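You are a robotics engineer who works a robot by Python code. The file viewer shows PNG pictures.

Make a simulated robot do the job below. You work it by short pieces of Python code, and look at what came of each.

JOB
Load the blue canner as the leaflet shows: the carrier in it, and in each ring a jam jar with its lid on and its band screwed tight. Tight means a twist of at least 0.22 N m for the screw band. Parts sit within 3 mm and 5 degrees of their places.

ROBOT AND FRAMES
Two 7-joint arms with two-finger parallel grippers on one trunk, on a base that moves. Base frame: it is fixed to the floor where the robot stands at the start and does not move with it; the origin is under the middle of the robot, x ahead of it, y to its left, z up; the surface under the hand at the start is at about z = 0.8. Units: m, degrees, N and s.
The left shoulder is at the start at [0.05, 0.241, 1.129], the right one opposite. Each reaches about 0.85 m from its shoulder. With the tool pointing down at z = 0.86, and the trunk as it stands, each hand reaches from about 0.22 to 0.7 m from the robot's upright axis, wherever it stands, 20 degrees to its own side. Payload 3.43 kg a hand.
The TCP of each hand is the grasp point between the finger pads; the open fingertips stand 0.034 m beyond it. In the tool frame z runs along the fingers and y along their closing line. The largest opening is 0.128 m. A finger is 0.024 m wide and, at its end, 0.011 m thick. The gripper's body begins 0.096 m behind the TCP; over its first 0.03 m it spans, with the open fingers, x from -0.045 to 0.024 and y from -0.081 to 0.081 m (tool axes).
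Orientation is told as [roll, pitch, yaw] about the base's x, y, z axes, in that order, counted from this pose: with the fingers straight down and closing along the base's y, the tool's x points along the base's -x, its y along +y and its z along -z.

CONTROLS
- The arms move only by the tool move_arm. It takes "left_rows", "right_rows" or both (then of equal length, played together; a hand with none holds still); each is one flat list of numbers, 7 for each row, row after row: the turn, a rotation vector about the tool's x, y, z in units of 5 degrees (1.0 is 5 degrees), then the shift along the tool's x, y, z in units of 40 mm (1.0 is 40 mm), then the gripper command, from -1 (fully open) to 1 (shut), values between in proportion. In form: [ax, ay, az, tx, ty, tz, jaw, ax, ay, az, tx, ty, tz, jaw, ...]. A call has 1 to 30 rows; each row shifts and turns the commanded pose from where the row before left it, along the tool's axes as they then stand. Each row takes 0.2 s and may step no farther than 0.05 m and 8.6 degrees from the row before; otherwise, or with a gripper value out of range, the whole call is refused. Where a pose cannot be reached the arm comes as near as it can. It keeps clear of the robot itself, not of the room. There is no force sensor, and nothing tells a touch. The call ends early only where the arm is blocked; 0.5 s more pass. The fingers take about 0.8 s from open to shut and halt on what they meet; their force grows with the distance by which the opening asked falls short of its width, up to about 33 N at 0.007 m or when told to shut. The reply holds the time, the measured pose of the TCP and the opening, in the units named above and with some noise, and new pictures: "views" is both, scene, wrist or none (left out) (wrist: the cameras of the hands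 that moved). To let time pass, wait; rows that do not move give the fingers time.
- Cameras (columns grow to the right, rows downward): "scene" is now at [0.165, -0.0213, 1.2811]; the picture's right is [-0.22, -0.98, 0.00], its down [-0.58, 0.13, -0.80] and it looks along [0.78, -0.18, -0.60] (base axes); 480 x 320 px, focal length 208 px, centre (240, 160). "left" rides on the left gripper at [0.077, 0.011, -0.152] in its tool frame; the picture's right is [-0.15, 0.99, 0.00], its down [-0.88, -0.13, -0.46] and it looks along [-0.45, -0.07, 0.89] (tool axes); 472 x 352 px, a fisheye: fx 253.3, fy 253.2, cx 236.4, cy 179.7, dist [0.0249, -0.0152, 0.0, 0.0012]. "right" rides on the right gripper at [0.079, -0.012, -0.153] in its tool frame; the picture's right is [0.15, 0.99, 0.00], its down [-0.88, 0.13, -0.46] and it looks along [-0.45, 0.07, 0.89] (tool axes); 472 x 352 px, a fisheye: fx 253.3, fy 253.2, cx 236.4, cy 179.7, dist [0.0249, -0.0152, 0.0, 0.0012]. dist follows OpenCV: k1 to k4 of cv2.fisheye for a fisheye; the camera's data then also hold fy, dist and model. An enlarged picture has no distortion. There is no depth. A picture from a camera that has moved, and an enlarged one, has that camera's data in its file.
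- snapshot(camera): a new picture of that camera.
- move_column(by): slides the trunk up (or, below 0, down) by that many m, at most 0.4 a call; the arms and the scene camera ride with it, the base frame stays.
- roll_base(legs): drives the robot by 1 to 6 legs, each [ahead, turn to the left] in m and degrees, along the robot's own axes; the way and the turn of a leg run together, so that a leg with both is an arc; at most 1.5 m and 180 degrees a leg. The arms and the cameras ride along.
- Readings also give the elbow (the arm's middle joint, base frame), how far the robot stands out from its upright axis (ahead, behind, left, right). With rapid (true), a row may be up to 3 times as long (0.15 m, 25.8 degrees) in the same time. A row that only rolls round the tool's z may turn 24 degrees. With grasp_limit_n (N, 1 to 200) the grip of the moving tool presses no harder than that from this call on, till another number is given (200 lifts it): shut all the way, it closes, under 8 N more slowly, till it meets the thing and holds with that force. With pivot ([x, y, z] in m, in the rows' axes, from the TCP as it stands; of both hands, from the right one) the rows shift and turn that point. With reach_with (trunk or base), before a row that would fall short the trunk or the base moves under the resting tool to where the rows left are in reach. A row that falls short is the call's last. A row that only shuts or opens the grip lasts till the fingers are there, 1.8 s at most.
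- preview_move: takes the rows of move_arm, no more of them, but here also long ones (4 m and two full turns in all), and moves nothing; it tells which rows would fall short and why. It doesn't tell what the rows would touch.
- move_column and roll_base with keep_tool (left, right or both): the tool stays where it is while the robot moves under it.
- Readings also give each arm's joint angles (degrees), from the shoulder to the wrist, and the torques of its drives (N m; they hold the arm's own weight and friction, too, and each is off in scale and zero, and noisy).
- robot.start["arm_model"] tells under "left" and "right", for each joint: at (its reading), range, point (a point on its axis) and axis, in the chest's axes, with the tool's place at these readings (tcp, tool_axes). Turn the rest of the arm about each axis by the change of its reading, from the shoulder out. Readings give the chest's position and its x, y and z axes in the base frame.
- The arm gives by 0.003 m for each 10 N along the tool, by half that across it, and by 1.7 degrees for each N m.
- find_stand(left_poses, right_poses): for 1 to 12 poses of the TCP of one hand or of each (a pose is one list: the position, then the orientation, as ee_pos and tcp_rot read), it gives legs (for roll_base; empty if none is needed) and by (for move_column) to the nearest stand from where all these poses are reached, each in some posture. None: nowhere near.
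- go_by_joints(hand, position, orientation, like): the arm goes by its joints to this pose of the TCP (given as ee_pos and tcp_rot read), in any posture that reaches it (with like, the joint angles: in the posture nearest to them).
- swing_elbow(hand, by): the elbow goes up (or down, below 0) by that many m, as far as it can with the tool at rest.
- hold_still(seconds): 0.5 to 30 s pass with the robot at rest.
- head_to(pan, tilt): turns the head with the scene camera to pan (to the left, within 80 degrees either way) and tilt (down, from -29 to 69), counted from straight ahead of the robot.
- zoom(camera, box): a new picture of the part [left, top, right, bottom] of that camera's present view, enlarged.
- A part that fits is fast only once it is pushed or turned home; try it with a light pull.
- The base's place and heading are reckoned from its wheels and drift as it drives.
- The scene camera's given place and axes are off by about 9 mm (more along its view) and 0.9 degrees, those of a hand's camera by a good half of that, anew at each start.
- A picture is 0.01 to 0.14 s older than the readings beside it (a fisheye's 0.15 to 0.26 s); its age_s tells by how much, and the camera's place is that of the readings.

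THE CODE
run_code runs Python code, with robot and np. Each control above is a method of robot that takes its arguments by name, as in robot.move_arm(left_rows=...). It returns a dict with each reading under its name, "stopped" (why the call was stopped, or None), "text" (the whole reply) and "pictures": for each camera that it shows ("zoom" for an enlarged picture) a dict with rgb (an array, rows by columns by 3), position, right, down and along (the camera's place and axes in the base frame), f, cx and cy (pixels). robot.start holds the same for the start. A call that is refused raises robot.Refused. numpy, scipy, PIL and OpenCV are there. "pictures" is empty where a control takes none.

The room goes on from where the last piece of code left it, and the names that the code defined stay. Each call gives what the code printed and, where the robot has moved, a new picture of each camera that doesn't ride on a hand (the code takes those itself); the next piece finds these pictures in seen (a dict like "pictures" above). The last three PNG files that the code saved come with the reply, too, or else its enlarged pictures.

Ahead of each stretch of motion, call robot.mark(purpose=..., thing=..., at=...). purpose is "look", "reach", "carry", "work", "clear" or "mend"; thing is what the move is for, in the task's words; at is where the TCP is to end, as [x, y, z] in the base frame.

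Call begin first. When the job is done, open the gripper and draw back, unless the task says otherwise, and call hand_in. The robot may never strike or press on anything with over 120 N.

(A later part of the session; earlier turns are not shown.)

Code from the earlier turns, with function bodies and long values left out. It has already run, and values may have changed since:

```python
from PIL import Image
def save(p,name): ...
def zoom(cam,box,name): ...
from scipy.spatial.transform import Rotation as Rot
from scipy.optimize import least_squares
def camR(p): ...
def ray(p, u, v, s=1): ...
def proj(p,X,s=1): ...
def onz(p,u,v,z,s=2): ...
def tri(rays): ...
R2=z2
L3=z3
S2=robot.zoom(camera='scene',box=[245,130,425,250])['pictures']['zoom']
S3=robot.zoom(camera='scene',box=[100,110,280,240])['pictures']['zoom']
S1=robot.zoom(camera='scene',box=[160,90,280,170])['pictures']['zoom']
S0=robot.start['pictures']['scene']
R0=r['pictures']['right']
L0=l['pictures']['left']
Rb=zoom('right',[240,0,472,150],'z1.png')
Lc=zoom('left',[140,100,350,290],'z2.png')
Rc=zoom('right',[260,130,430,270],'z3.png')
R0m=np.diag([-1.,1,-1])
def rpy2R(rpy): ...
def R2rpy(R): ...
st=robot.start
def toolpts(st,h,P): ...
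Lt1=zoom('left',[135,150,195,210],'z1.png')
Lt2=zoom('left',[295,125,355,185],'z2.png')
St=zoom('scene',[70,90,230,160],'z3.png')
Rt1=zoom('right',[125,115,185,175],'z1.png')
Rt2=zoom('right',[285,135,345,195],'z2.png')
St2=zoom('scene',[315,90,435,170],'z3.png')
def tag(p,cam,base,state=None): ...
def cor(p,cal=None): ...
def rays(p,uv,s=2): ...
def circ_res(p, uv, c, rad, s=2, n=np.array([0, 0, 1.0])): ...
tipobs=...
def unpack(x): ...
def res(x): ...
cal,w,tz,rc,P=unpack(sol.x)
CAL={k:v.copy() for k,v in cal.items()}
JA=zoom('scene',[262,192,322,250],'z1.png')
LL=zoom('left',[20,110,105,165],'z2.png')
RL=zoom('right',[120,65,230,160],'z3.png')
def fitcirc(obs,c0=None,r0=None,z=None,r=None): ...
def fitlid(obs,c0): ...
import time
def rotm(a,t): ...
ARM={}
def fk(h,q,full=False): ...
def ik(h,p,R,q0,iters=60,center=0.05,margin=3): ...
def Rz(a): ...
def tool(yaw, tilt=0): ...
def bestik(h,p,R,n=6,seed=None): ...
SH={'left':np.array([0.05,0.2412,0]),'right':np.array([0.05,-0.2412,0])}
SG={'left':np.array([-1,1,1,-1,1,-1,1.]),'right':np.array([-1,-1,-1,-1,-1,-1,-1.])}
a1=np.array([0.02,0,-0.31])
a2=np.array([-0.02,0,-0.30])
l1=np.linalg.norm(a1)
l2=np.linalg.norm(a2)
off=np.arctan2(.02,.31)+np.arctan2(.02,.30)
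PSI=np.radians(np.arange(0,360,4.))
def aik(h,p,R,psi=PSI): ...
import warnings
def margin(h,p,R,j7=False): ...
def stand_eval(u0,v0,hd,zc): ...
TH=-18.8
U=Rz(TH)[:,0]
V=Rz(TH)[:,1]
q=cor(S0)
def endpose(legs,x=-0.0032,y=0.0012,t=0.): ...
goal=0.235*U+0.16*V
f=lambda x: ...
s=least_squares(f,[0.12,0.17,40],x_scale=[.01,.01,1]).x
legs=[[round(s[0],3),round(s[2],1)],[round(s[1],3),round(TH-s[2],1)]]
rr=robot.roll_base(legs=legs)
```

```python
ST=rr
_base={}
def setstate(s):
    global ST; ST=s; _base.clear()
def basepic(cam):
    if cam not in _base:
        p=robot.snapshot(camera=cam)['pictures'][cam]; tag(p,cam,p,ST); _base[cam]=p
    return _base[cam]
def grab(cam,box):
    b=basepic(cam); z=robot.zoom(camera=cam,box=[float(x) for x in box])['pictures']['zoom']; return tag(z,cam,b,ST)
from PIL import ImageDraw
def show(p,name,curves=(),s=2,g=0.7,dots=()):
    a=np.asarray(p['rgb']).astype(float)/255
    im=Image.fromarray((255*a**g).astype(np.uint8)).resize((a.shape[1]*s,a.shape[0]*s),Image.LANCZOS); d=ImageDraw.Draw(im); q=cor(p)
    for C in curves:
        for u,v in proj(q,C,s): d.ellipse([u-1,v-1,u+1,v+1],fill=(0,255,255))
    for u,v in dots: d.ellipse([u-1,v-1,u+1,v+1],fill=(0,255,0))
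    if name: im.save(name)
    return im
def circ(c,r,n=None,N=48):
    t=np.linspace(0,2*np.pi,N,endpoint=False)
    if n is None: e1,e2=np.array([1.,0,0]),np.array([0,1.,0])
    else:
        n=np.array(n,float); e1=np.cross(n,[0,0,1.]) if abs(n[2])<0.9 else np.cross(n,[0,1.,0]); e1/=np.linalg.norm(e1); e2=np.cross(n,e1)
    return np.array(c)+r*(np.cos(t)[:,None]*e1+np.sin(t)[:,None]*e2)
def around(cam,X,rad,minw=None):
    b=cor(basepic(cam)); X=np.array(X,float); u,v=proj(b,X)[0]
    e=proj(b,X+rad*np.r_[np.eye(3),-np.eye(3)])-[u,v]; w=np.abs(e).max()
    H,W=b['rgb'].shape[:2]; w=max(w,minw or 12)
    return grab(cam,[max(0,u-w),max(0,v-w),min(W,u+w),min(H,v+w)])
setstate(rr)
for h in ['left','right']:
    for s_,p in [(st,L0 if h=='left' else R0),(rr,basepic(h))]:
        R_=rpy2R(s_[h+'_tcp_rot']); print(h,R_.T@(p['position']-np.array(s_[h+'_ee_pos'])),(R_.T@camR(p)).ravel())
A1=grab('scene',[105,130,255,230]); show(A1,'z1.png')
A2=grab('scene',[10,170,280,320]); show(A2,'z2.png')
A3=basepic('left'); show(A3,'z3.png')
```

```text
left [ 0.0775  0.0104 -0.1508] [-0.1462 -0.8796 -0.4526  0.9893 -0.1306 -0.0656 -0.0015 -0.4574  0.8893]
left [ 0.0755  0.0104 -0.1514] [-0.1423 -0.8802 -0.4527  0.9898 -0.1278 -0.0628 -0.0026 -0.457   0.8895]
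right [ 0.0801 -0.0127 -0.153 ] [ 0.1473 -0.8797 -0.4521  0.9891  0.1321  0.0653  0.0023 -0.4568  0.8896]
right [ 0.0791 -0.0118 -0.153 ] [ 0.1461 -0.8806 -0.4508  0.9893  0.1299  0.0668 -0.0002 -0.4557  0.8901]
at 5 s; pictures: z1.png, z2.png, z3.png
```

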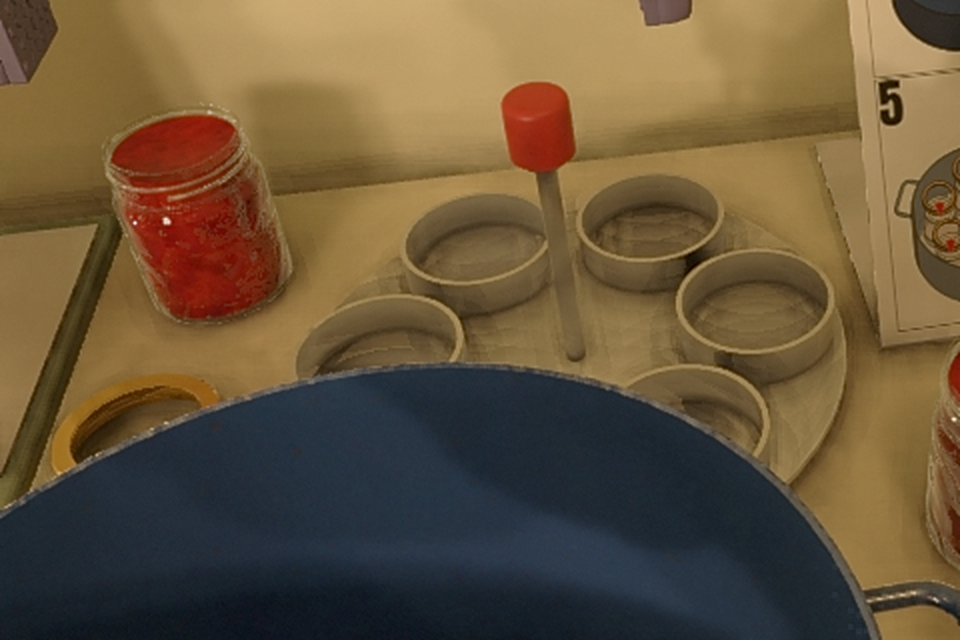

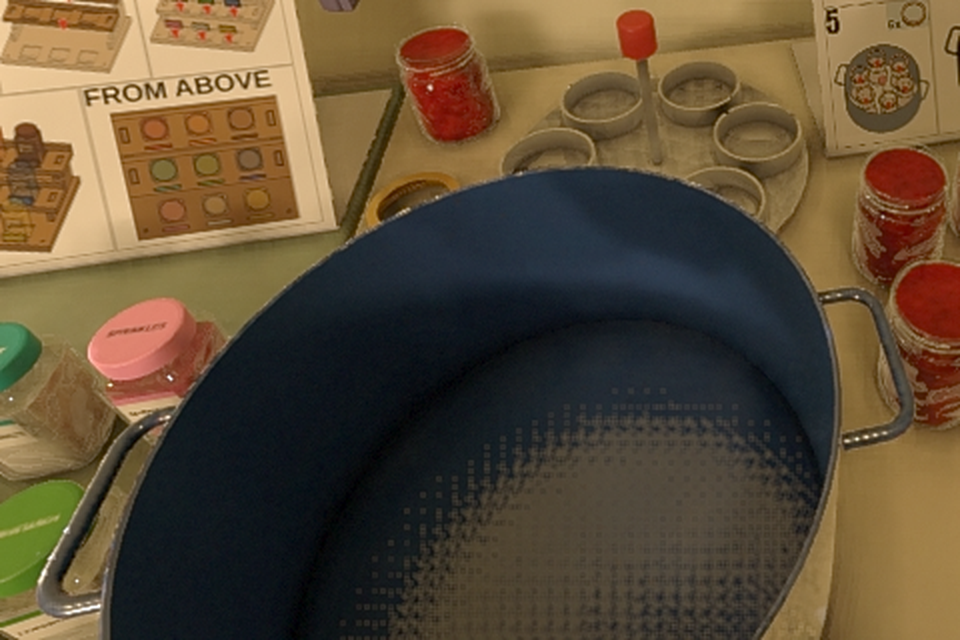

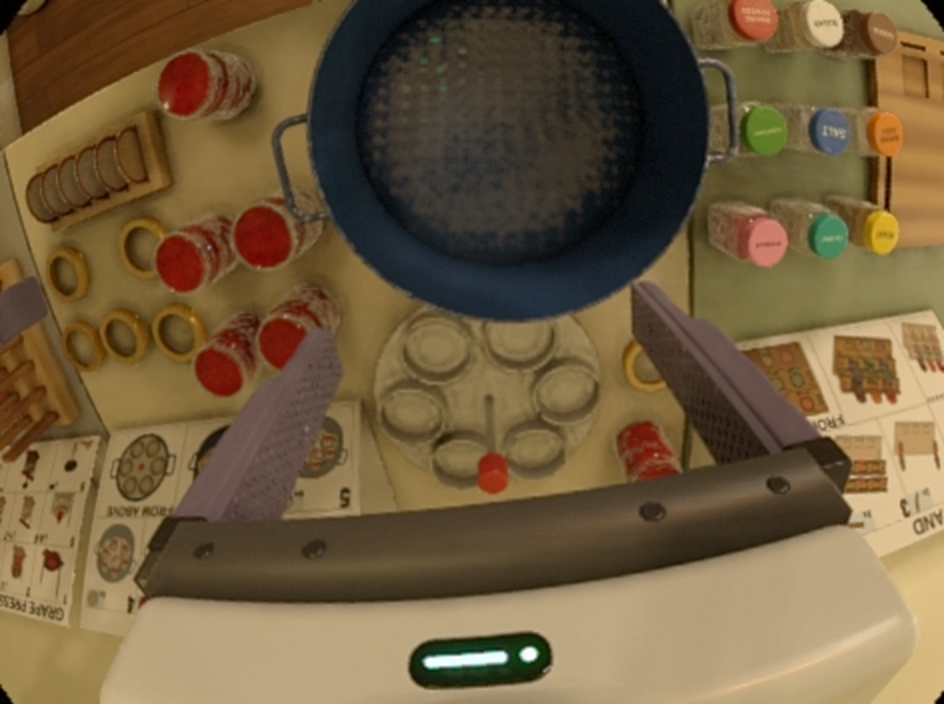

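```python
B1=grab('left',[180,140,310,260]); show(B1,'z1.png')
B2=grab('left',[130,0,380,170]); show(B2,'z2.png')
B3=basepic('right'); show(B3,'z3.png')
```

```text
at 5 s; pictures: z1.png, z2.png, z3.png
```

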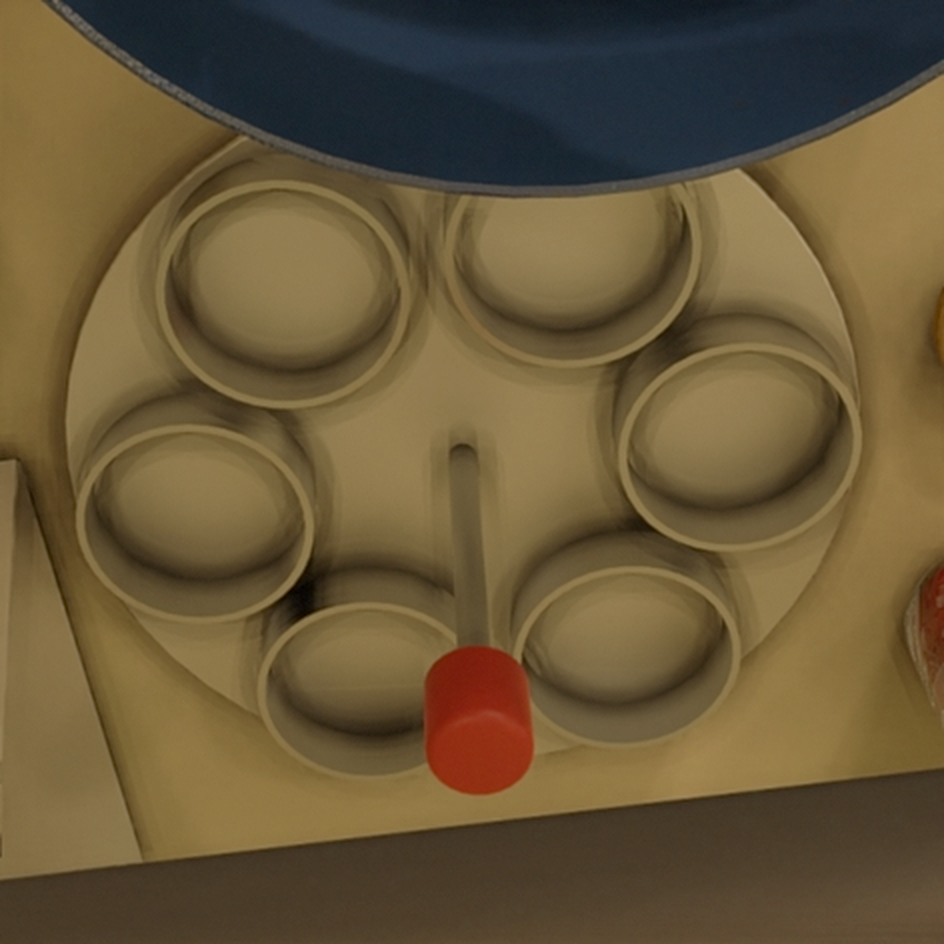

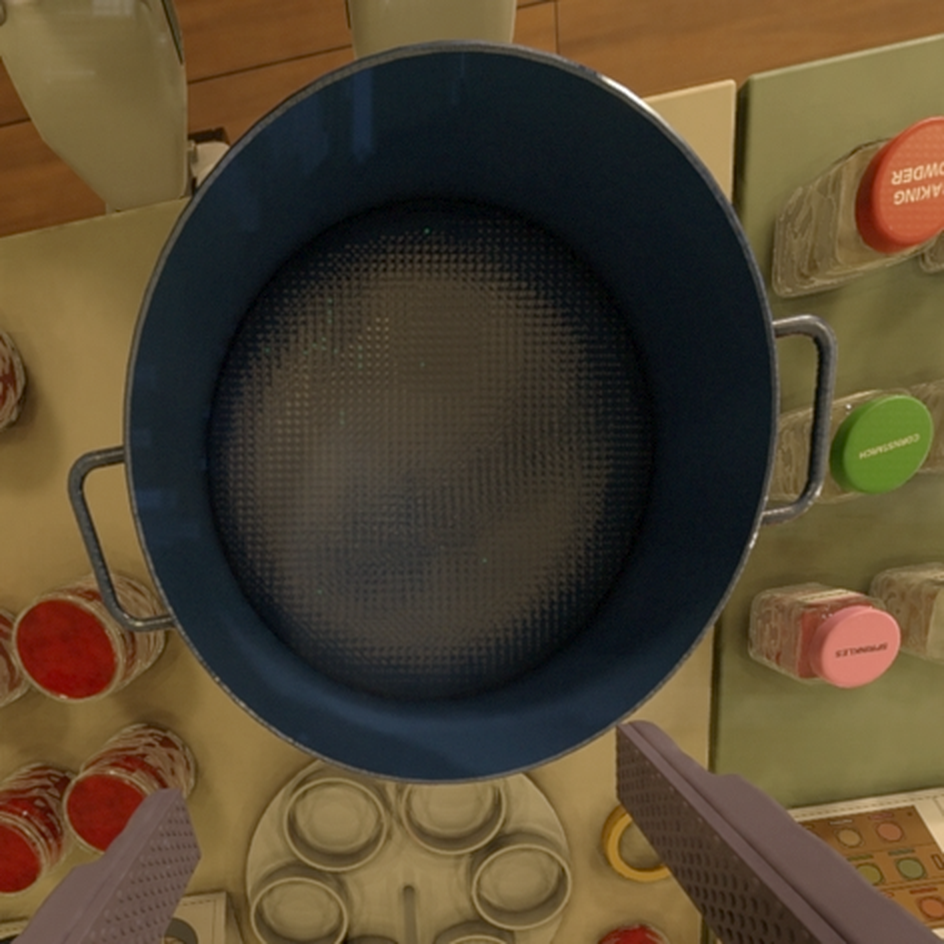

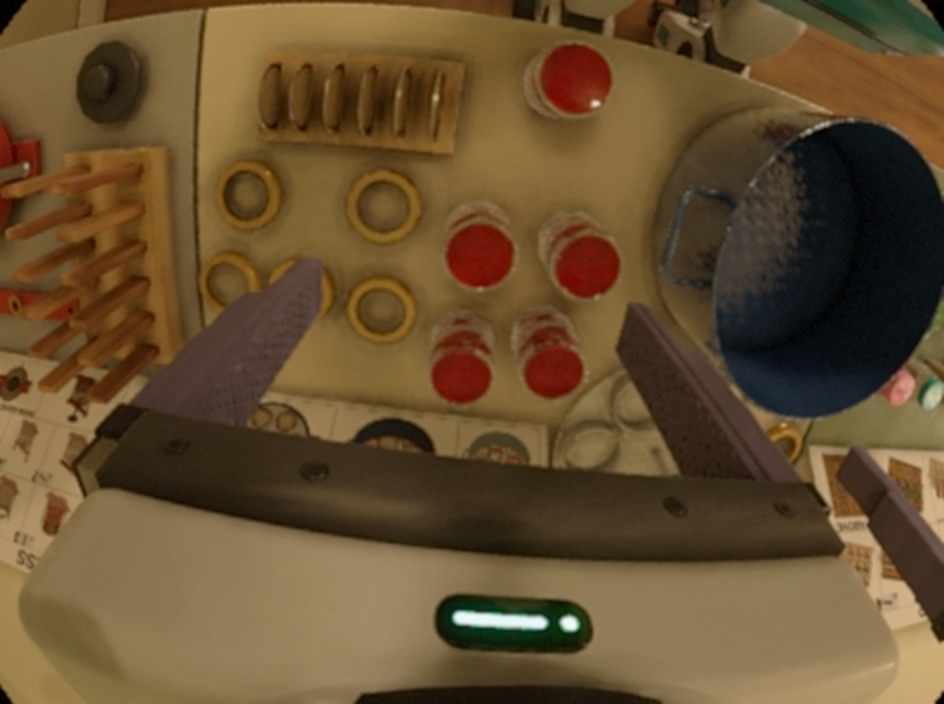

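```python
from scipy.ndimage import map_coordinates, gaussian_filter, gaussian_filter1d
def feat(p,mode):
    key='_f'+mode
    if key not in p:
        a=gaussian_filter(p['rgb'].astype(np.float32),(0.8,0.8,0))+4
        if mode=='red': f=(a[...,0]-a[...,1])/(a[...,0]+a[...,1]); f=f[...,None]
        elif mode=='blue': f=((a[...,2]-a[...,0])/(a[...,0]+a[...,2]))[...,None]
        elif mode=='gold': f=((a[...,0]-a[...,2])/(a[...,0]+a[...,2]))[...,None]
        elif mode in('lum','ridge'): f=np.log(a.mean(2))[...,None]
        else: f=np.log(a)/np.sqrt(3)
        p[key]=f
    return p[key]
def edges(p,C,mode='rgb',w=6,thr=0.02,sign=0,q=None,sig=1.0):
    # C: closed 3D curve; returns picture points in 2x coordinates
    q=q or cor(p); uv=proj(q,C); t=np.roll(uv,-1,0)-np.roll(uv,1,0); t/=np.linalg.norm(t,axis=1)[:,None]; n=np.c_[t[:,1],-t[:,0]]
    n*=np.sign(((uv-uv.mean(0))*n).sum()); f=feat(p,mode); H,W=f.shape[:2]
    s=np.arange(-w-4,w+4.01,0.25); out=[]
    for a,nn,tt in zip(uv,n,t):
        if not(w+6<a[0]<W-w-6 and w+6<a[1]<H-w-6): continue
        pr=0
        for k in (-1.5,0,1.5):
            xy=a+s[:,None]*nn+k*tt-0.5
            pr=pr+np.array([map_coordinates(f[...,c],[xy[:,1],xy[:,0]],order=1) for c in range(f.shape[2])])/3
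        if mode=='ridge': g=-gaussian_filter1d(pr[0],4*sig,order=2)*16*sig
        else:
            g=gaussian_filter1d(pr,3*sig,axis=1,order=1)*4
            g=np.linalg.norm(g,axis=0) if sign==0 else sign*g[0]
        g=np.where(np.abs(s)<=w,g,-1); i=np.argmax(g)
        if g[i]>thr and abs(s[i])<w-0.2: out.append(2*(a+s[i]*nn))
    return np.array(out).reshape(-1,2)
C1=grab('right',[90,60,230,190]); C2=grab('right',[205,90,325,210]); C3=grab('right',[315,45,472,215]); C4=grab('right',[245,5,325,75]); C5=grab('right',[115,10,245,90]); C6=grab('right',[265,170,420,250])
B4=grab('left',[15,95,125,195]); B5=grab('left',[70,85,175,205]); B6=grab('left',[70,15,140,75]);B7=grab('left',[295,150,365,250])
A4=grab('scene',[300,175,420,255]); A5=grab('scene',[225,165,360,255]); A6=grab('scene',[295,235,455,320])
print('knob',tri([ray(cor(B1),480,752,2),ray(cor(A1),536,101,2)]),'stem',tri([ray(cor(B1),462,455,2),ray(cor(A1),575,354,2)]))
for u,v in [(285,293),(572,250),(740,445),(626,655),(370,690),(196,522)]: print(onz(cor(B1),u,v,0.83))
print(fitcirc([(B2,[(460,41),(300,88),(180,216),(123,430),(180,632),(300,750),(430,780),(600,738),(720,612),(778,410),(730,200),(620,85)]),(A2,[(560,167),(400,214),(250,320),(130,510),(750,215),(820,300),(838,410),(790,590)])],c0=[0.64,0.02,0.96],r0=0.147))
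q=cor(B3)
for n_,(u,v),z_ in [('jA',(575,79),.8936),('jB',(480,255),.8936),('jC',(586,265),.8936),('jD',(461,375),.8936),('jE',(553,371),.8936),('b1',(248,196),.82),('b2',(384,207),.82),('b3',(381,311),.82),('b5',(229,284),.82)]: print(n_,onz(q,u,v,z_),P.get(n_))
show(C1,'z1.png');show(C2,'z2.png');show(C3,'z3.png')
```

```text
knob (array([ 0.9163, -0.1307,  0.9608]), array([0.0004, 0.0004])) stem (array([ 0.9149, -0.1302,  0.8094]), array([0.0005, 0.0005]))
[ 0.8241 -0.1483  0.83  ]
[ 0.8526 -0.0613  0.83  ]
[ 0.9426 -0.0422  0.83  ]
[ 1.004  -0.1114  0.83  ]
[ 0.9759 -0.1991  0.83  ]
[ 0.8855 -0.2176  0.83  ]
(array([0.6463, 0.0214, 0.9587, 0.1486]), 1.84)
jA [ 0.4563 -0.2035  0.8936] [ 0.4488 -0.2016  0.8936]
jB [ 0.5928 -0.3073  0.8936] [ 0.5877 -0.3083  0.8938]
jC [ 0.6182 -0.2158  0.8936] [ 0.615  -0.2157  0.8936]
jD [ 0.7066 -0.3467  0.8936] None
jE [ 0.7193 -0.2582  0.8936] None
b1 [ 0.4978 -0.5324  0.82  ] [ 0.4859 -0.533   0.8217]
b2 [ 0.5448 -0.394   0.82  ] [ 0.5353 -0.3935  0.8216]
b3 [ 0.6533 -0.4248  0.82  ] [ 0.644  -0.4253  0.8215]
b5 [ 0.5851 -0.5879  0.82  ] [ 0.5744 -0.5901  0.8217]
at 5 s; pictures: z1.png, z2.png, z3.png
```

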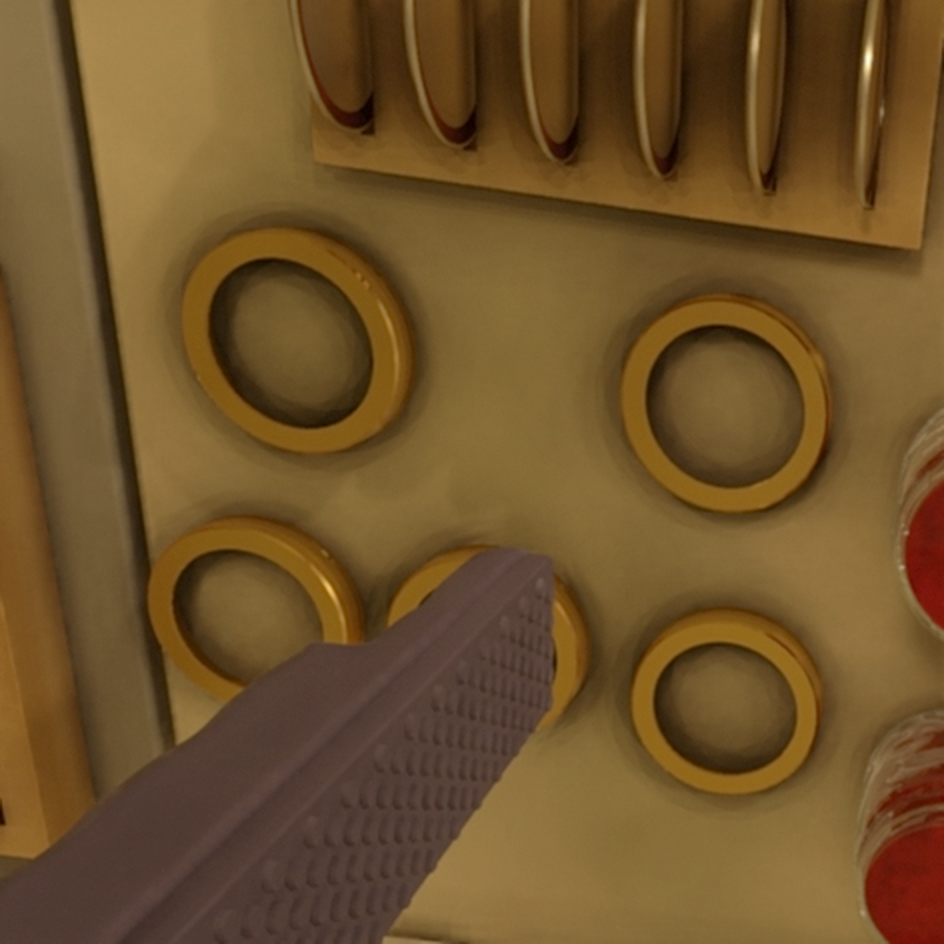

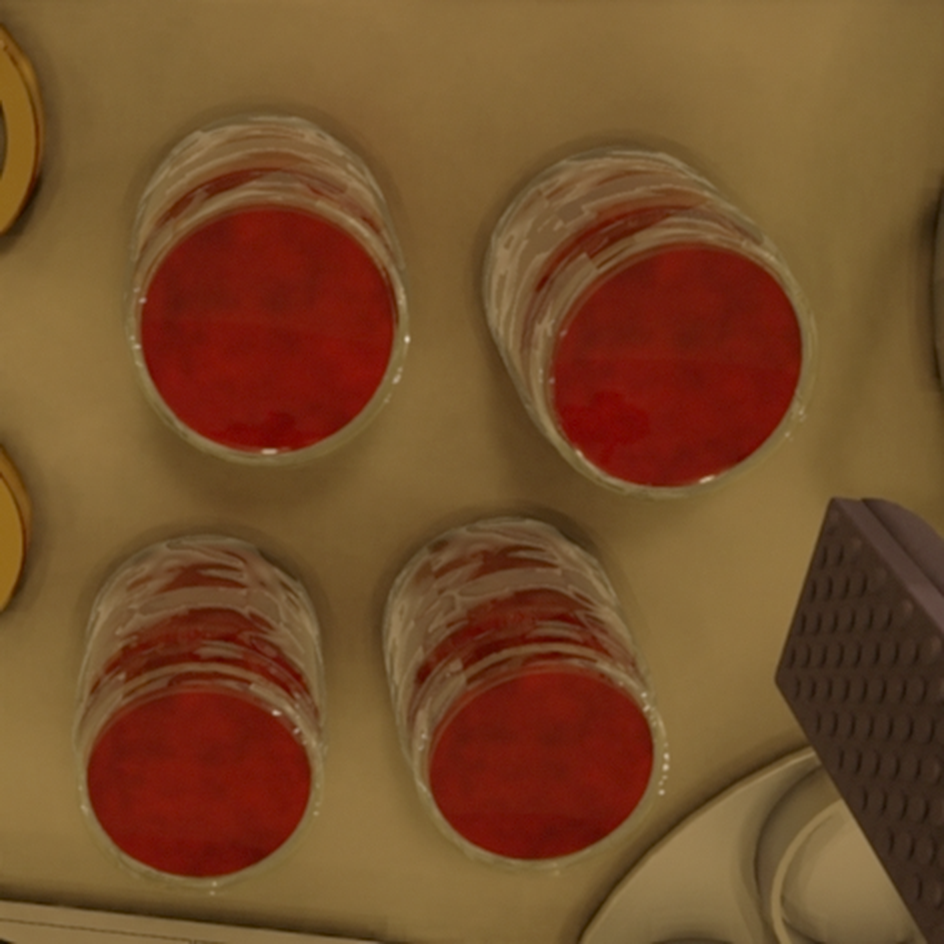

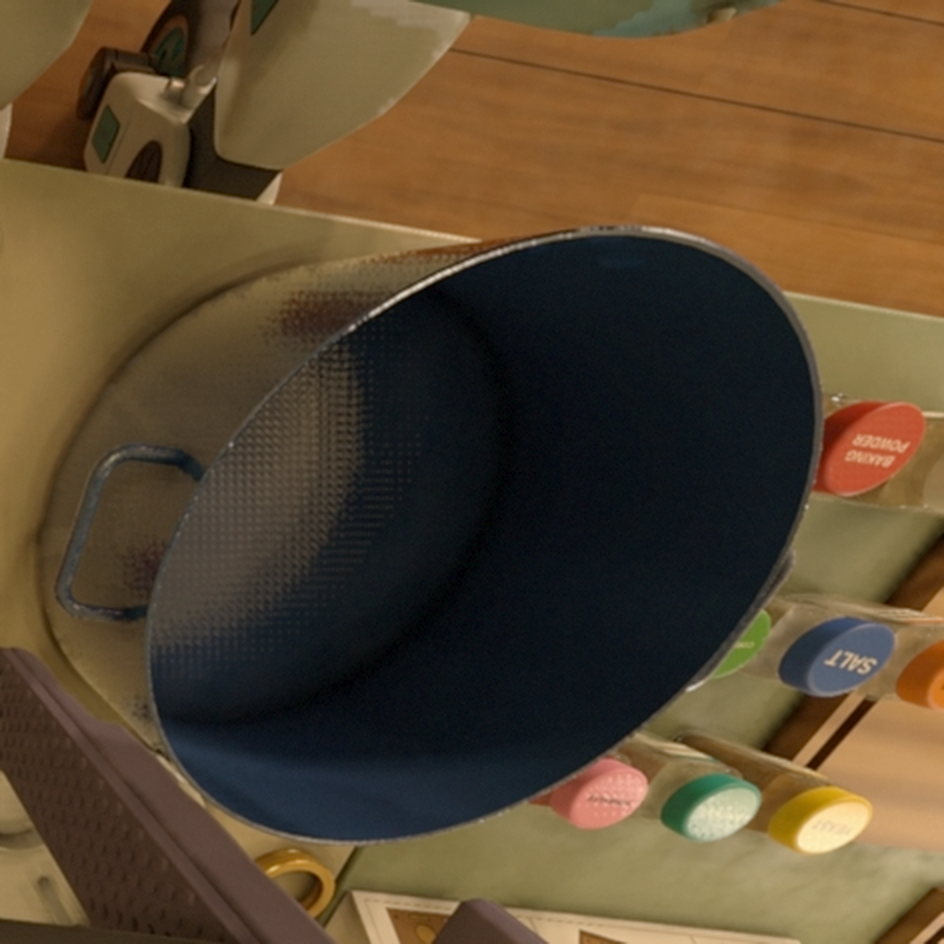

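```python
for p in [S0,S1,S2,S3,St,St2,L0,L3,Lc,Lt1,Lt2,R0,R2,Rb,Rc,Rt1,Rt2,JA,LL,RL]: p['stand']=1
PAR={'scene':CAL['scene'].copy(),'left':CAL['left'].copy(),'right':CAL['right'].copy(),'odo':np.array([0.007,0,0.005]),'tip':np.array([0.01135,0.0342]),
 'can':np.array([0.6463,0.0214,0.959,0.1485]),'car':np.array([0.9145,-0.130,np.radians(-48)]),'ring':np.array([0.0925,0.83,0.039]),
 'jam':np.array([0.8936,0.0285]),'bnd':np.array([0.82,0.027]),
 'jA':np.array([0.4563,-0.2035]),'jB':np.array([0.5928,-0.3073]),'jC':np.array([0.6182,-0.2158]),'jD':np.array([0.7066,-0.3467]),'jE':np.array([0.7193,-0.2582]),
 'b1':np.array([0.4978,-0.5324]),'b2':np.array([0.5448,-0.394]),'b3':np.array([0.6533,-0.4248]),'b4':np.array([0.612,-0.506]),'b5':np.array([0.5851,-0.5879])}
PAR['jF']=onz(cor(A1),175,145,0.8936)[:2]; PAR['b6']=fitcirc([(A1,[(70,455),(85,420),(130,394),(180,390),(200,400)])],c0=[0.92,0.07,.82],r0=0.027,z=0.82,r=0.027)[0][:2]
print(PAR['jF'],PAR['b6'])
PIV=np.array([0.6,-0.2,0])
def cor(p,par=None):
    par=par or PAR
    c=par[p['cam']]; Rc_=p['Rc']
    dR=Rc_@Rot.from_rotvec(c[3:]).as_matrix()@Rc_.T
    q=dict(p)
    if '_R' not in p: p['_R']=camR(p)
    M=dR@p['_R']; pos=np.array(p['position'])+Rc_@c[:3]
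    if p.get('stand')==1 and not p.get('raw'):
        o=par['odo']; Ro=Rz(np.degrees(o[2])); M=Ro@M; pos=Ro@(pos-PIV)+PIV+[o[0],o[1],0]
    q['right'],q['down'],q['along']=M[:,0],M[:,1],M[:,2]; q['position']=pos; q['_R']=M
    return q
def camR(p):
    if '_R' in p: return p['_R']
    M=np.array([p['right'],p['down'],p['along']],float).T
    U_,S_,Vt=np.linalg.svd(M); return U_@Vt
def circle(n,par):
    if n=='can': return par['can'][:3],par['can'][3]
    if n[0]=='j': return np.r_[par[n],par['jam'][0]],par['jam'][1]
    if n[0]=='b': return np.r_[par[n],par['bnd'][0]],par['bnd'][1]
    if n[0] in 'rR':
        c=par['car' if n[0]=='r' else 'car2']; a=c[2]+np.radians(60*int(n[1])); g=par['ring']
        return np.array([c[0]+g[0]*np.cos(a),c[1]+g[0]*np.sin(a),g[1]+(0 if n[0]=='r' else c[3])]),g[2]
MODE={'c':('blue',-1,0.02),'j':('red',-1,0.03),'b':('gold',1,0.02),'r':('ridge',0,0.01),'R':('ridge',0,0.01)}
def observe(p,n,wmm=3,par=None,N=48):
    par=par or PAR; c,r_=circle(n,par); q=cor(p,par); pxmm=p['f']/np.linalg.norm(c-q['position'])/1000
    m,sg,thr=MODE[n[0]]
    if n=='can': N=96
    return edges(p,circ(c,r_,N=N),m,w=max(1.5,wmm*pxmm),thr=thr,sign=sg,q=q,sig=max(1,pxmm*0.7) if m=='ridge' else 1)
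VIEWS=[(C1,'b1 b2 b3 b5'),(C2,'jB jC jD jE'),(C3,'can'),(C4,'jA'),(C6,'jE r5'),(B1,'r0 r1 r2 r3 r4 r5 can'),(B2,'can jC'),(B4,'b1 b3 b4 b5'),(B5,'jB jC jD'),(B6,'jA'),(B7,'b6'),
 (A1,'r0 r1 r2 r5 jF b6 can'),(A2,'can'),(A4,'b1 b2 b3 b4 b5'),(A5,'jB jC jD jE'),(A6,'jA'),
 (S1,'r0 r5 jF can'),(S2,'jA jB jC jD jE b1 b2 b3 b4 b5'),(S3,'can'),(L3,'jA jB b1 b2 b4 b5'),(Lc,'can'),(R2,'jA jB jC b1 b2 b3'),(Rt1,'b2'),(JA,'jA')]
PRI={'scene':(np.zeros(6),np.array([.005,.005,.008,.01,.01,.01])),'left':(np.zeros(6),np.array([.004,.004,.006,.006,.006,.006])),'right':(np.zeros(6),np.array([.004,.004,.006,.006,.006,.006])),'tip':(np.array([0.0113,0.034]),np.array([0.0005,0.0005]))}
def solve(obs,free,extra=None,tips=True,verbose=True):
    sizes=[len(PAR[k]) for k in free]; x0=np.concatenate([PAR[k] for k in free])
    def mk(x):
        par=dict(PAR); i=0
        for k,n in zip(free,sizes): par[k]=x[i:i+n]; i+=n
        return par
    def f(x):
        par=mk(x); r_=[(x-x0)/0.5]; cache={}
        for k in free:
            if k in PRI: r_.append((par[k]-PRI[k][0])/PRI[k][1])
        if tips:
            for p,h,sx,sy,u,v in tipobs:
                p['raw']=True; q=cor(p,par); p['raw']=False
                X=toolpts(p['st'],h,[sx*par['tip'][0],sy*0.064,par['tip'][1]])
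                r_.append((proj(q,X,2)[0]-[u,v])/(2*p['f'])/0.003)
        if extra: r_.append(extra(par))
        for p,n,uv in obs:
            if id(p) not in cache: cache[id(p)]=cor(p,par)
            c,rad=circle(n,par); r_.append(circ_res(cache[id(p)],uv,c,rad)/0.001)
        return np.concatenate(r_)
    s=least_squares(f,x0,loss='cauchy',f_scale=1.5,x_scale=0.01,max_nfev=25)
    PAR.update({k:v.copy() for k,v in mk(s.x).items()})
    if verbose: print('cost',s.cost,'median',np.median(np.abs(s.fun)),len(s.fun))
    return s
def gather(views,wmm):
    obs=[]
    for p,ns in views:
        for n in ns.split():
            uv=observe(p,n,wmm)
            if len(uv)>=6: obs.append((p,n,uv))
    return obs
t0=time.time()
for wmm in [5,3,1.5]:
    OBS=gather(VIEWS,wmm); solve(OBS,list(PAR)); print(time.time()-t0)
for k,v in PAR.items(): print(k,v)
def report(obs):
    for p,n,uv in obs:
        c,rad=circle(n,PAR); q=cor(p); r_=circ_res(q,uv,c,rad)*np.linalg.norm(c-q['position'])*1000
        print(p['cam'][0]+str(p.get('stand',2)),n,len(uv),'%.2f/%.2f'%(np.median(r_),np.median(np.abs(r_))),end=' | ')
    print()
report(OBS)
def overlay(p,name,obs=None):
    obs=obs or OBS
    return show(p,name,[circ(*circle(n,PAR)) for pp,n,uv in obs if pp is p],dots=[d for pp,n,uv in obs if pp is p for d in uv])
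overlay(B1,'z1.png');overlay(A1,'z2.png');overlay(A4,'z3.png')
```

```text
[1.0706 0.0133] [0.9922 0.0656]
cost 3298.9621807752255 median 1.027010564255455 3404
35.41134786605835
cost 2390.203185622966 median 0.8630677521145521 3384
75.37215042114258
cost 1312.4151588350917 median 0.6760162057483886 3051
90.95123386383057
scene [-0.0042  0.0003 -0.0037 -0.0049  0.0026 -0.0186]
left [-0.0005 -0.0022 -0.0106  0.0048 -0.0126  0.0101]
right [-0.0009  0.0083 -0.0034 -0.0014  0.0036  0.0091]
odo [0.0077 0.0011 0.0073]
tip [0.0112 0.034 ]
can [0.6455 0.0216 0.9629 0.1446]
car [ 0.9114 -0.1319 -0.8495]
ring [0.0913 0.8349 0.0384]
jam [0.8946 0.0294]
bnd [0.8213 0.0251]
jA [ 0.4568 -0.2018]
jB [ 0.594  -0.3083]
jC [ 0.6214 -0.215 ]
jD [ 0.7092 -0.3489]
jE [ 0.7211 -0.2592]
b1 [ 0.4944 -0.534 ]
b2 [ 0.5431 -0.3948]
b3 [ 0.6527 -0.4253]
b4 [ 0.6101 -0.5072]
b5 [ 0.5828 -0.5899]
jF [1.0647 0.0098]
b6 [0.9937 0.0651]
r2 b1 46 0.47/0.47 | r2 b2 30 0.28/0.28 | r2 b3 48 0.43/0.43 | r2 b5 35 -0.37/0.53 | r2 jB 46 -0.02/0.25 | r2 jC 47 0.12/0.20 | r2 jD 44 -0.17/0.55 | r2 jE 43 0.08/0.22 | r2 can 60 0.24/0.52 | r2 jA 48 0.26/0.29 | r2 jE 26 -0.18/0.18 | r2 r5 35 0.00/0.14 | l2 r0 36 0.05/0.20 | l2 r1 48 -0.23/0.28 | l2 r2 48 -0.10/0.31 | l2 r3 35 -0.23/0.29 | l2 r4 48 0.02/0.21 | l2 r5 48 0.16/0.30 | l2 can 20 0.07/0.13 | l2 can 66 0.12/0.52 | l2 jC 45 -0.71/0.71 | l2 b1 21 1.25/1.36 | l2 b3 30 0.18/0.43 | l2 b4 28 0.11/0.64 | l2 b5 12 -0.01/0.94 | l2 jB 47 0.31/0.38 | l2 jC 48 0.04/0.19 | l2 jD 47 0.11/0.22 | l2 jA 40 0.36/0.70 | s2 r0 48 0.22/0.34 | s2 r1 44 0.16/0.36 | s2 r2 32 -0.12/0.28 | s2 r5 48 0.15/0.21 | s2 jF 46 0.67/0.68 | s2 b6 7 -0.12/0.45 | s2 can 31 -0.14/0.51 | s2 can 57 -0.01/0.51 | s2 b1 31 -0.06/0.95 | s2 b2 26 0.56/0.68 | s2 b3 38 -0.03/0.79 | s2 b4 36 0.42/0.82 | s2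 b5 43 -0.48/0.85 | s2 jB 48 0.12/0.35 | s2 jC 47 0.07/0.20 | s2 jD 43 -0.20/0.29 | s2 jE 42 0.10/0.17 | s2 jA 30 -0.06/0.20 | s1 r0 48 0.30/0.42 | s1 r5 48 0.17/0.29 | s1 jF 40 0.48/0.56 | s1 can 34 -0.38/0.60 | s1 jA 35 -0.24/0.49 | s1 jB 36 -0.15/0.30 | s1 jC 39 -0.22/0.48 | s1 jD 38 -0.03/0.31 | s1 jE 39 -0.07/0.10 | s1 b1 37 -0.65/0.93 | s1 b2 37 -0.95/0.95 | s1 b3 18 -1.59/1.59 | s1 b4 34 -0.90/0.90 | s1 b5 38 -0.69/0.90 | s1 can 79 -0.49/0.70 | l1 jA 33 -0.31/0.73 | l1 jB 42 -0.97/1.06 | l1 b1 27 -0.21/0.94 | l1 b2 42 -1.09/1.09 | l1 b4 34 -0.50/1.17 | l1 b5 26 -0.47/0.77 | l1 can 28 0.25/0.54 | r1 jA 31 -0.00/0.81 | r1 jB 32 -0.07/0.44 | r1 jC 27 0.29/0.66 | r1 b1 33 0.12/0.49 | r1 b2 25 -0.97/0.97 | r1 b3 17 -0.16/0.26 | r1 b2 36 0.88/0.88 | s1 jA 37 0.08/0.41 |
at 5 s; pictures: z1.png, z2.png, z3.png
```

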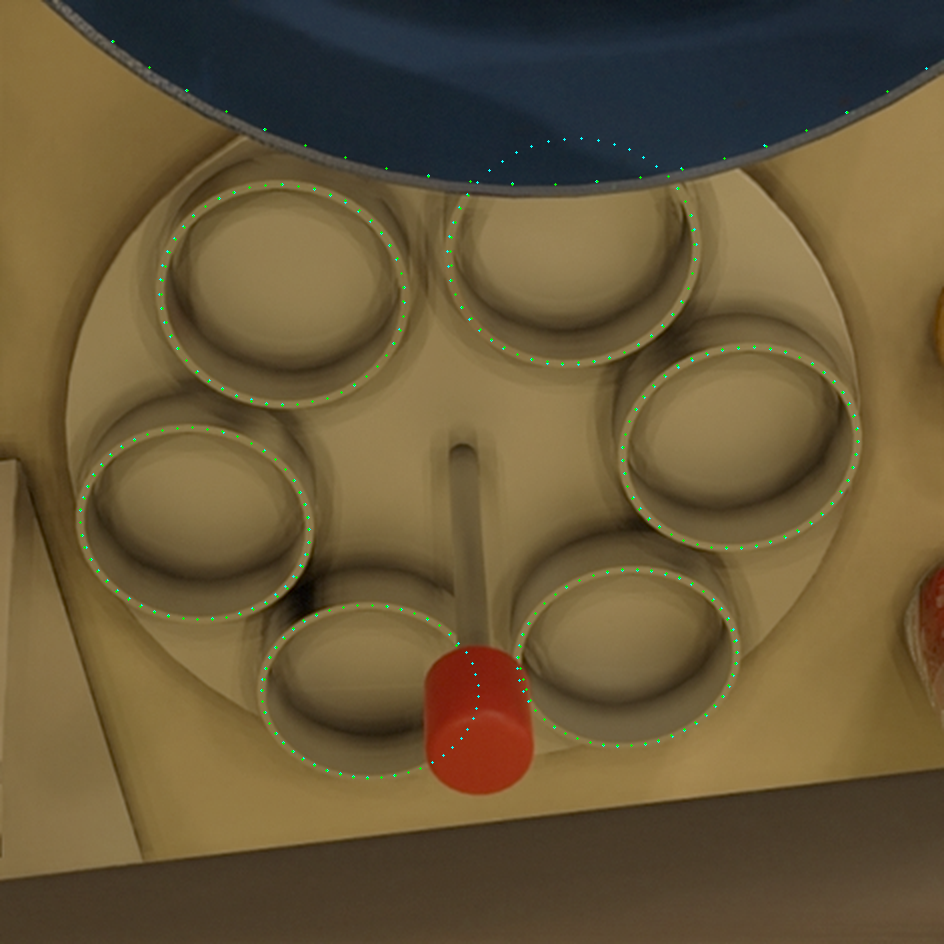

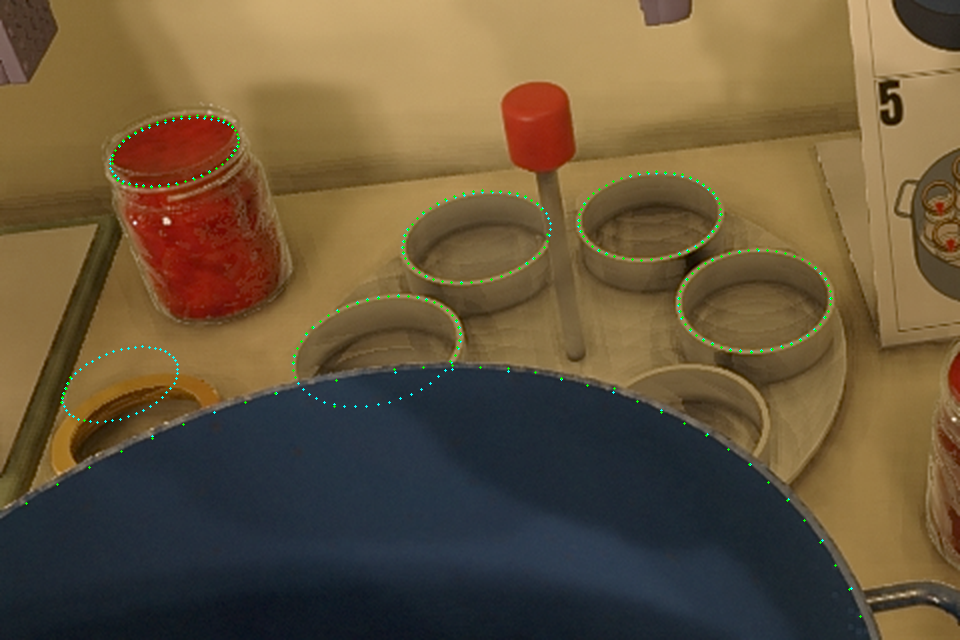

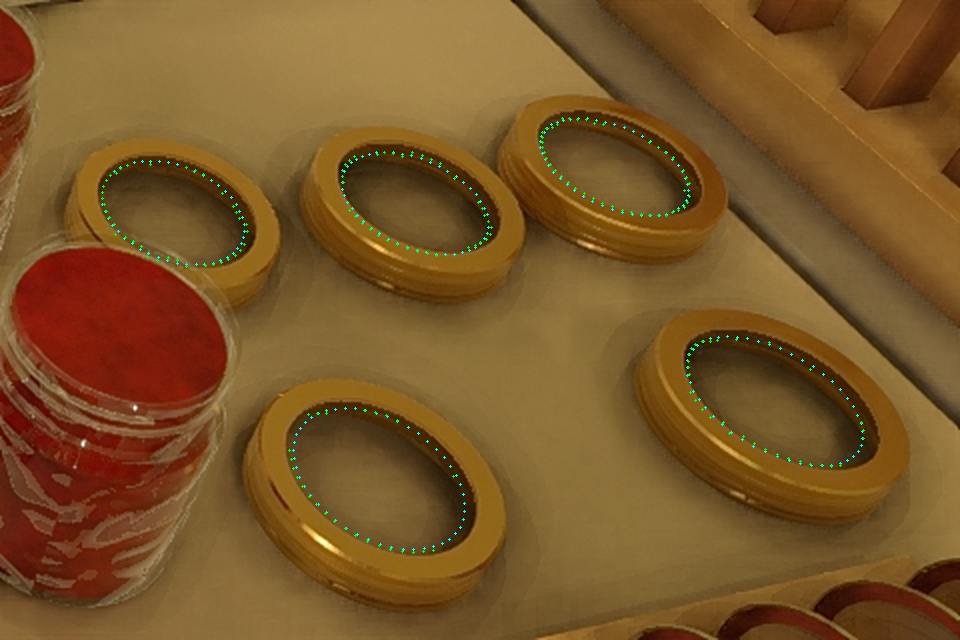

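```python
_feat0=feat
def feat(p,mode):
    if mode=='green':
        if '_fgreen' not in p: p['_fgreen']=(gaussian_filter(p['rgb'][...,1].astype(np.float32),0.8)/60)[...,None]
        return p['_fgreen']
    if mode=='lin':
        if '_flin' not in p:
            a=gaussian_filter(p['rgb'].astype(np.float32)@np.array([.3,.59,.11],np.float32),0.8); p['_flin']=(a/60)[...,None]
        return p['_flin']
    return _feat0(p,mode)
MODE.update({'b':('lin',1,0.03),'j':('green',1,0.03),'c':('lin',1,0.03)})
PAR['bnd']=np.array([0.8215,0.027]); PAR['b6']=onz(cor(A1),140,440,0.8215)[:2]; print(PAR['b6'])
for wmm in [4,2,1.2]:
    OBS=gather(VIEWS,wmm); solve(OBS,list(PAR))
for k,v in PAR.items(): print(k,v)
report(OBS)
overlay(B7,'z1.png');overlay(A5,'z2.png');overlay(A4,'z3.png')
```

```text
[0.9502 0.0626]
cost 2336.6180838000664 median 0.7467888401248074 3670
cost 1470.125313306068 median 0.6304945172236511 3580
cost 1127.179933896403 median 0.5636273906673884 3453
scene [-0.0022  0.001  -0.004  -0.0048 -0.0023 -0.0174]
left [-0.0022 -0.0015 -0.0133  0.0059 -0.0058  0.0105]
right [-0.0005  0.0087 -0.0042 -0.0011  0.0029  0.0063]
odo [0.0078 0.0001 0.0067]
tip [0.0114 0.0339]
can [0.6467 0.0233 0.9618 0.1457]
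car [ 0.914  -0.1306 -0.8497]
ring [0.0921 0.8327 0.0387]
jam [0.8933 0.03  ]
bnd [0.8194 0.0275]
jA [ 0.4564 -0.2017]
jB [ 0.5943 -0.3085]
jC [ 0.6216 -0.2148]
jD [ 0.7101 -0.3487]
jE [ 0.7219 -0.2589]
b1 [ 0.4957 -0.5363]
b2 [ 0.5442 -0.3956]
b3 [ 0.6544 -0.4269]
b4 [ 0.6129 -0.5106]
b5 [ 0.5848 -0.5926]
jF [1.0679 0.0116]
b6 [0.961 0.065]
r2 b1 48 0.36/0.37 | r2 b2 48 0.35/0.35 | r2 b3 40 0.14/0.42 | r2 b5 37 -0.23/0.31 | r2 jB 47 0.00/0.16 | r2 jC 44 0.03/0.13 | r2 jD 43 -0.05/0.25 | r2 jE 43 0.08/0.16 | r2 can 78 0.02/0.34 | r2 jA 42 0.01/0.12 | r2 jE 25 -0.03/0.06 | r2 r5 34 0.12/0.25 | l2 r0 37 -0.07/0.21 | l2 r1 45 0.01/0.10 | l2 r2 48 0.01/0.16 | l2 r3 35 -0.13/0.25 | l2 r4 48 -0.06/0.22 | l2 r5 48 0.16/0.17 | l2 can 21 -0.14/0.24 | l2 can 77 0.01/0.26 | l2 jC 45 -0.31/0.34 | l2 b1 46 -0.25/0.62 | l2 b3 48 0.07/0.15 | l2 b4 45 -0.49/0.59 | l2 b5 27 0.05/0.61 | l2 jB 47 0.18/0.38 | l2 jC 45 0.15/0.18 | l2 jD 48 0.10/0.31 | l2 jA 48 0.41/0.56 | l2 b6 27 0.08/0.17 | s2 r0 48 0.24/0.30 | s2 r1 44 0.24/0.42 | s2 r2 33 -0.19/0.45 | s2 r5 48 0.02/0.23 | s2 jF 48 0.78/0.82 | s2 b6 28 -0.31/0.52 | s2 can 30 -0.05/0.19 | s2 can 63 0.07/0.35 | s2 b1 41 -0.53/0.56 | s2 b2 48 0.11/0.29 | s2 b3 44 -0.05/0.55 | s2 b4 48 -0.11/0.24 | s2 b5 36 -0.27/0.53 | s2 jB 44 -0.02/0.15 | s2 jC 42 -0.05/0.14 | s2 jD 43 -0.30/0.34 | s2 jE 43 -0.07/0.18 | s2 jA 35 0.01/0.21 | s1 r0 48 0.06/0.28 | s1 r5 48 -0.00/0.25 | s1 jF 48 0.72/0.72 | s1 can 40 -0.03/0.15 | s1 jA 39 0.26/0.50 | s1 jB 38 -0.04/0.45 | s1 jC 40 -0.21/0.41 | s1 jD 38 -0.49/0.65 | s1 jE 39 -0.21/0.41 | s1 b1 48 -0.41/0.52 | s1 b2 48 0.01/0.47 | s1 b3 48 -0.02/0.35 | s1 b4 43 -0.32/0.45 | s1 b5 36 -0.12/0.41 | s1 can 93 -0.16/0.31 | l1 jA 44 -0.32/0.56 | l1 jB 43 -0.38/0.39 | l1 b1 46 -0.76/1.01 | l1 b2 48 0.11/0.43 | l1 b4 44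 -0.30/0.46 | l1 b5 36 -0.26/0.61 | l1 can 46 0.12/0.20 | r1 jA 20 0.03/1.10 | r1 jB 39 0.94/1.10 | r1 jC 31 1.01/1.22 | r1 b1 33 0.47/1.85 | r1 b2 31 -0.04/1.15 | r1 b3 48 0.01/1.32 | r1 b2 22 -0.17/0.50 | s1 jA 39 0.43/0.52 |
at 5 s; pictures: z1.png, z2.png, z3.png
```

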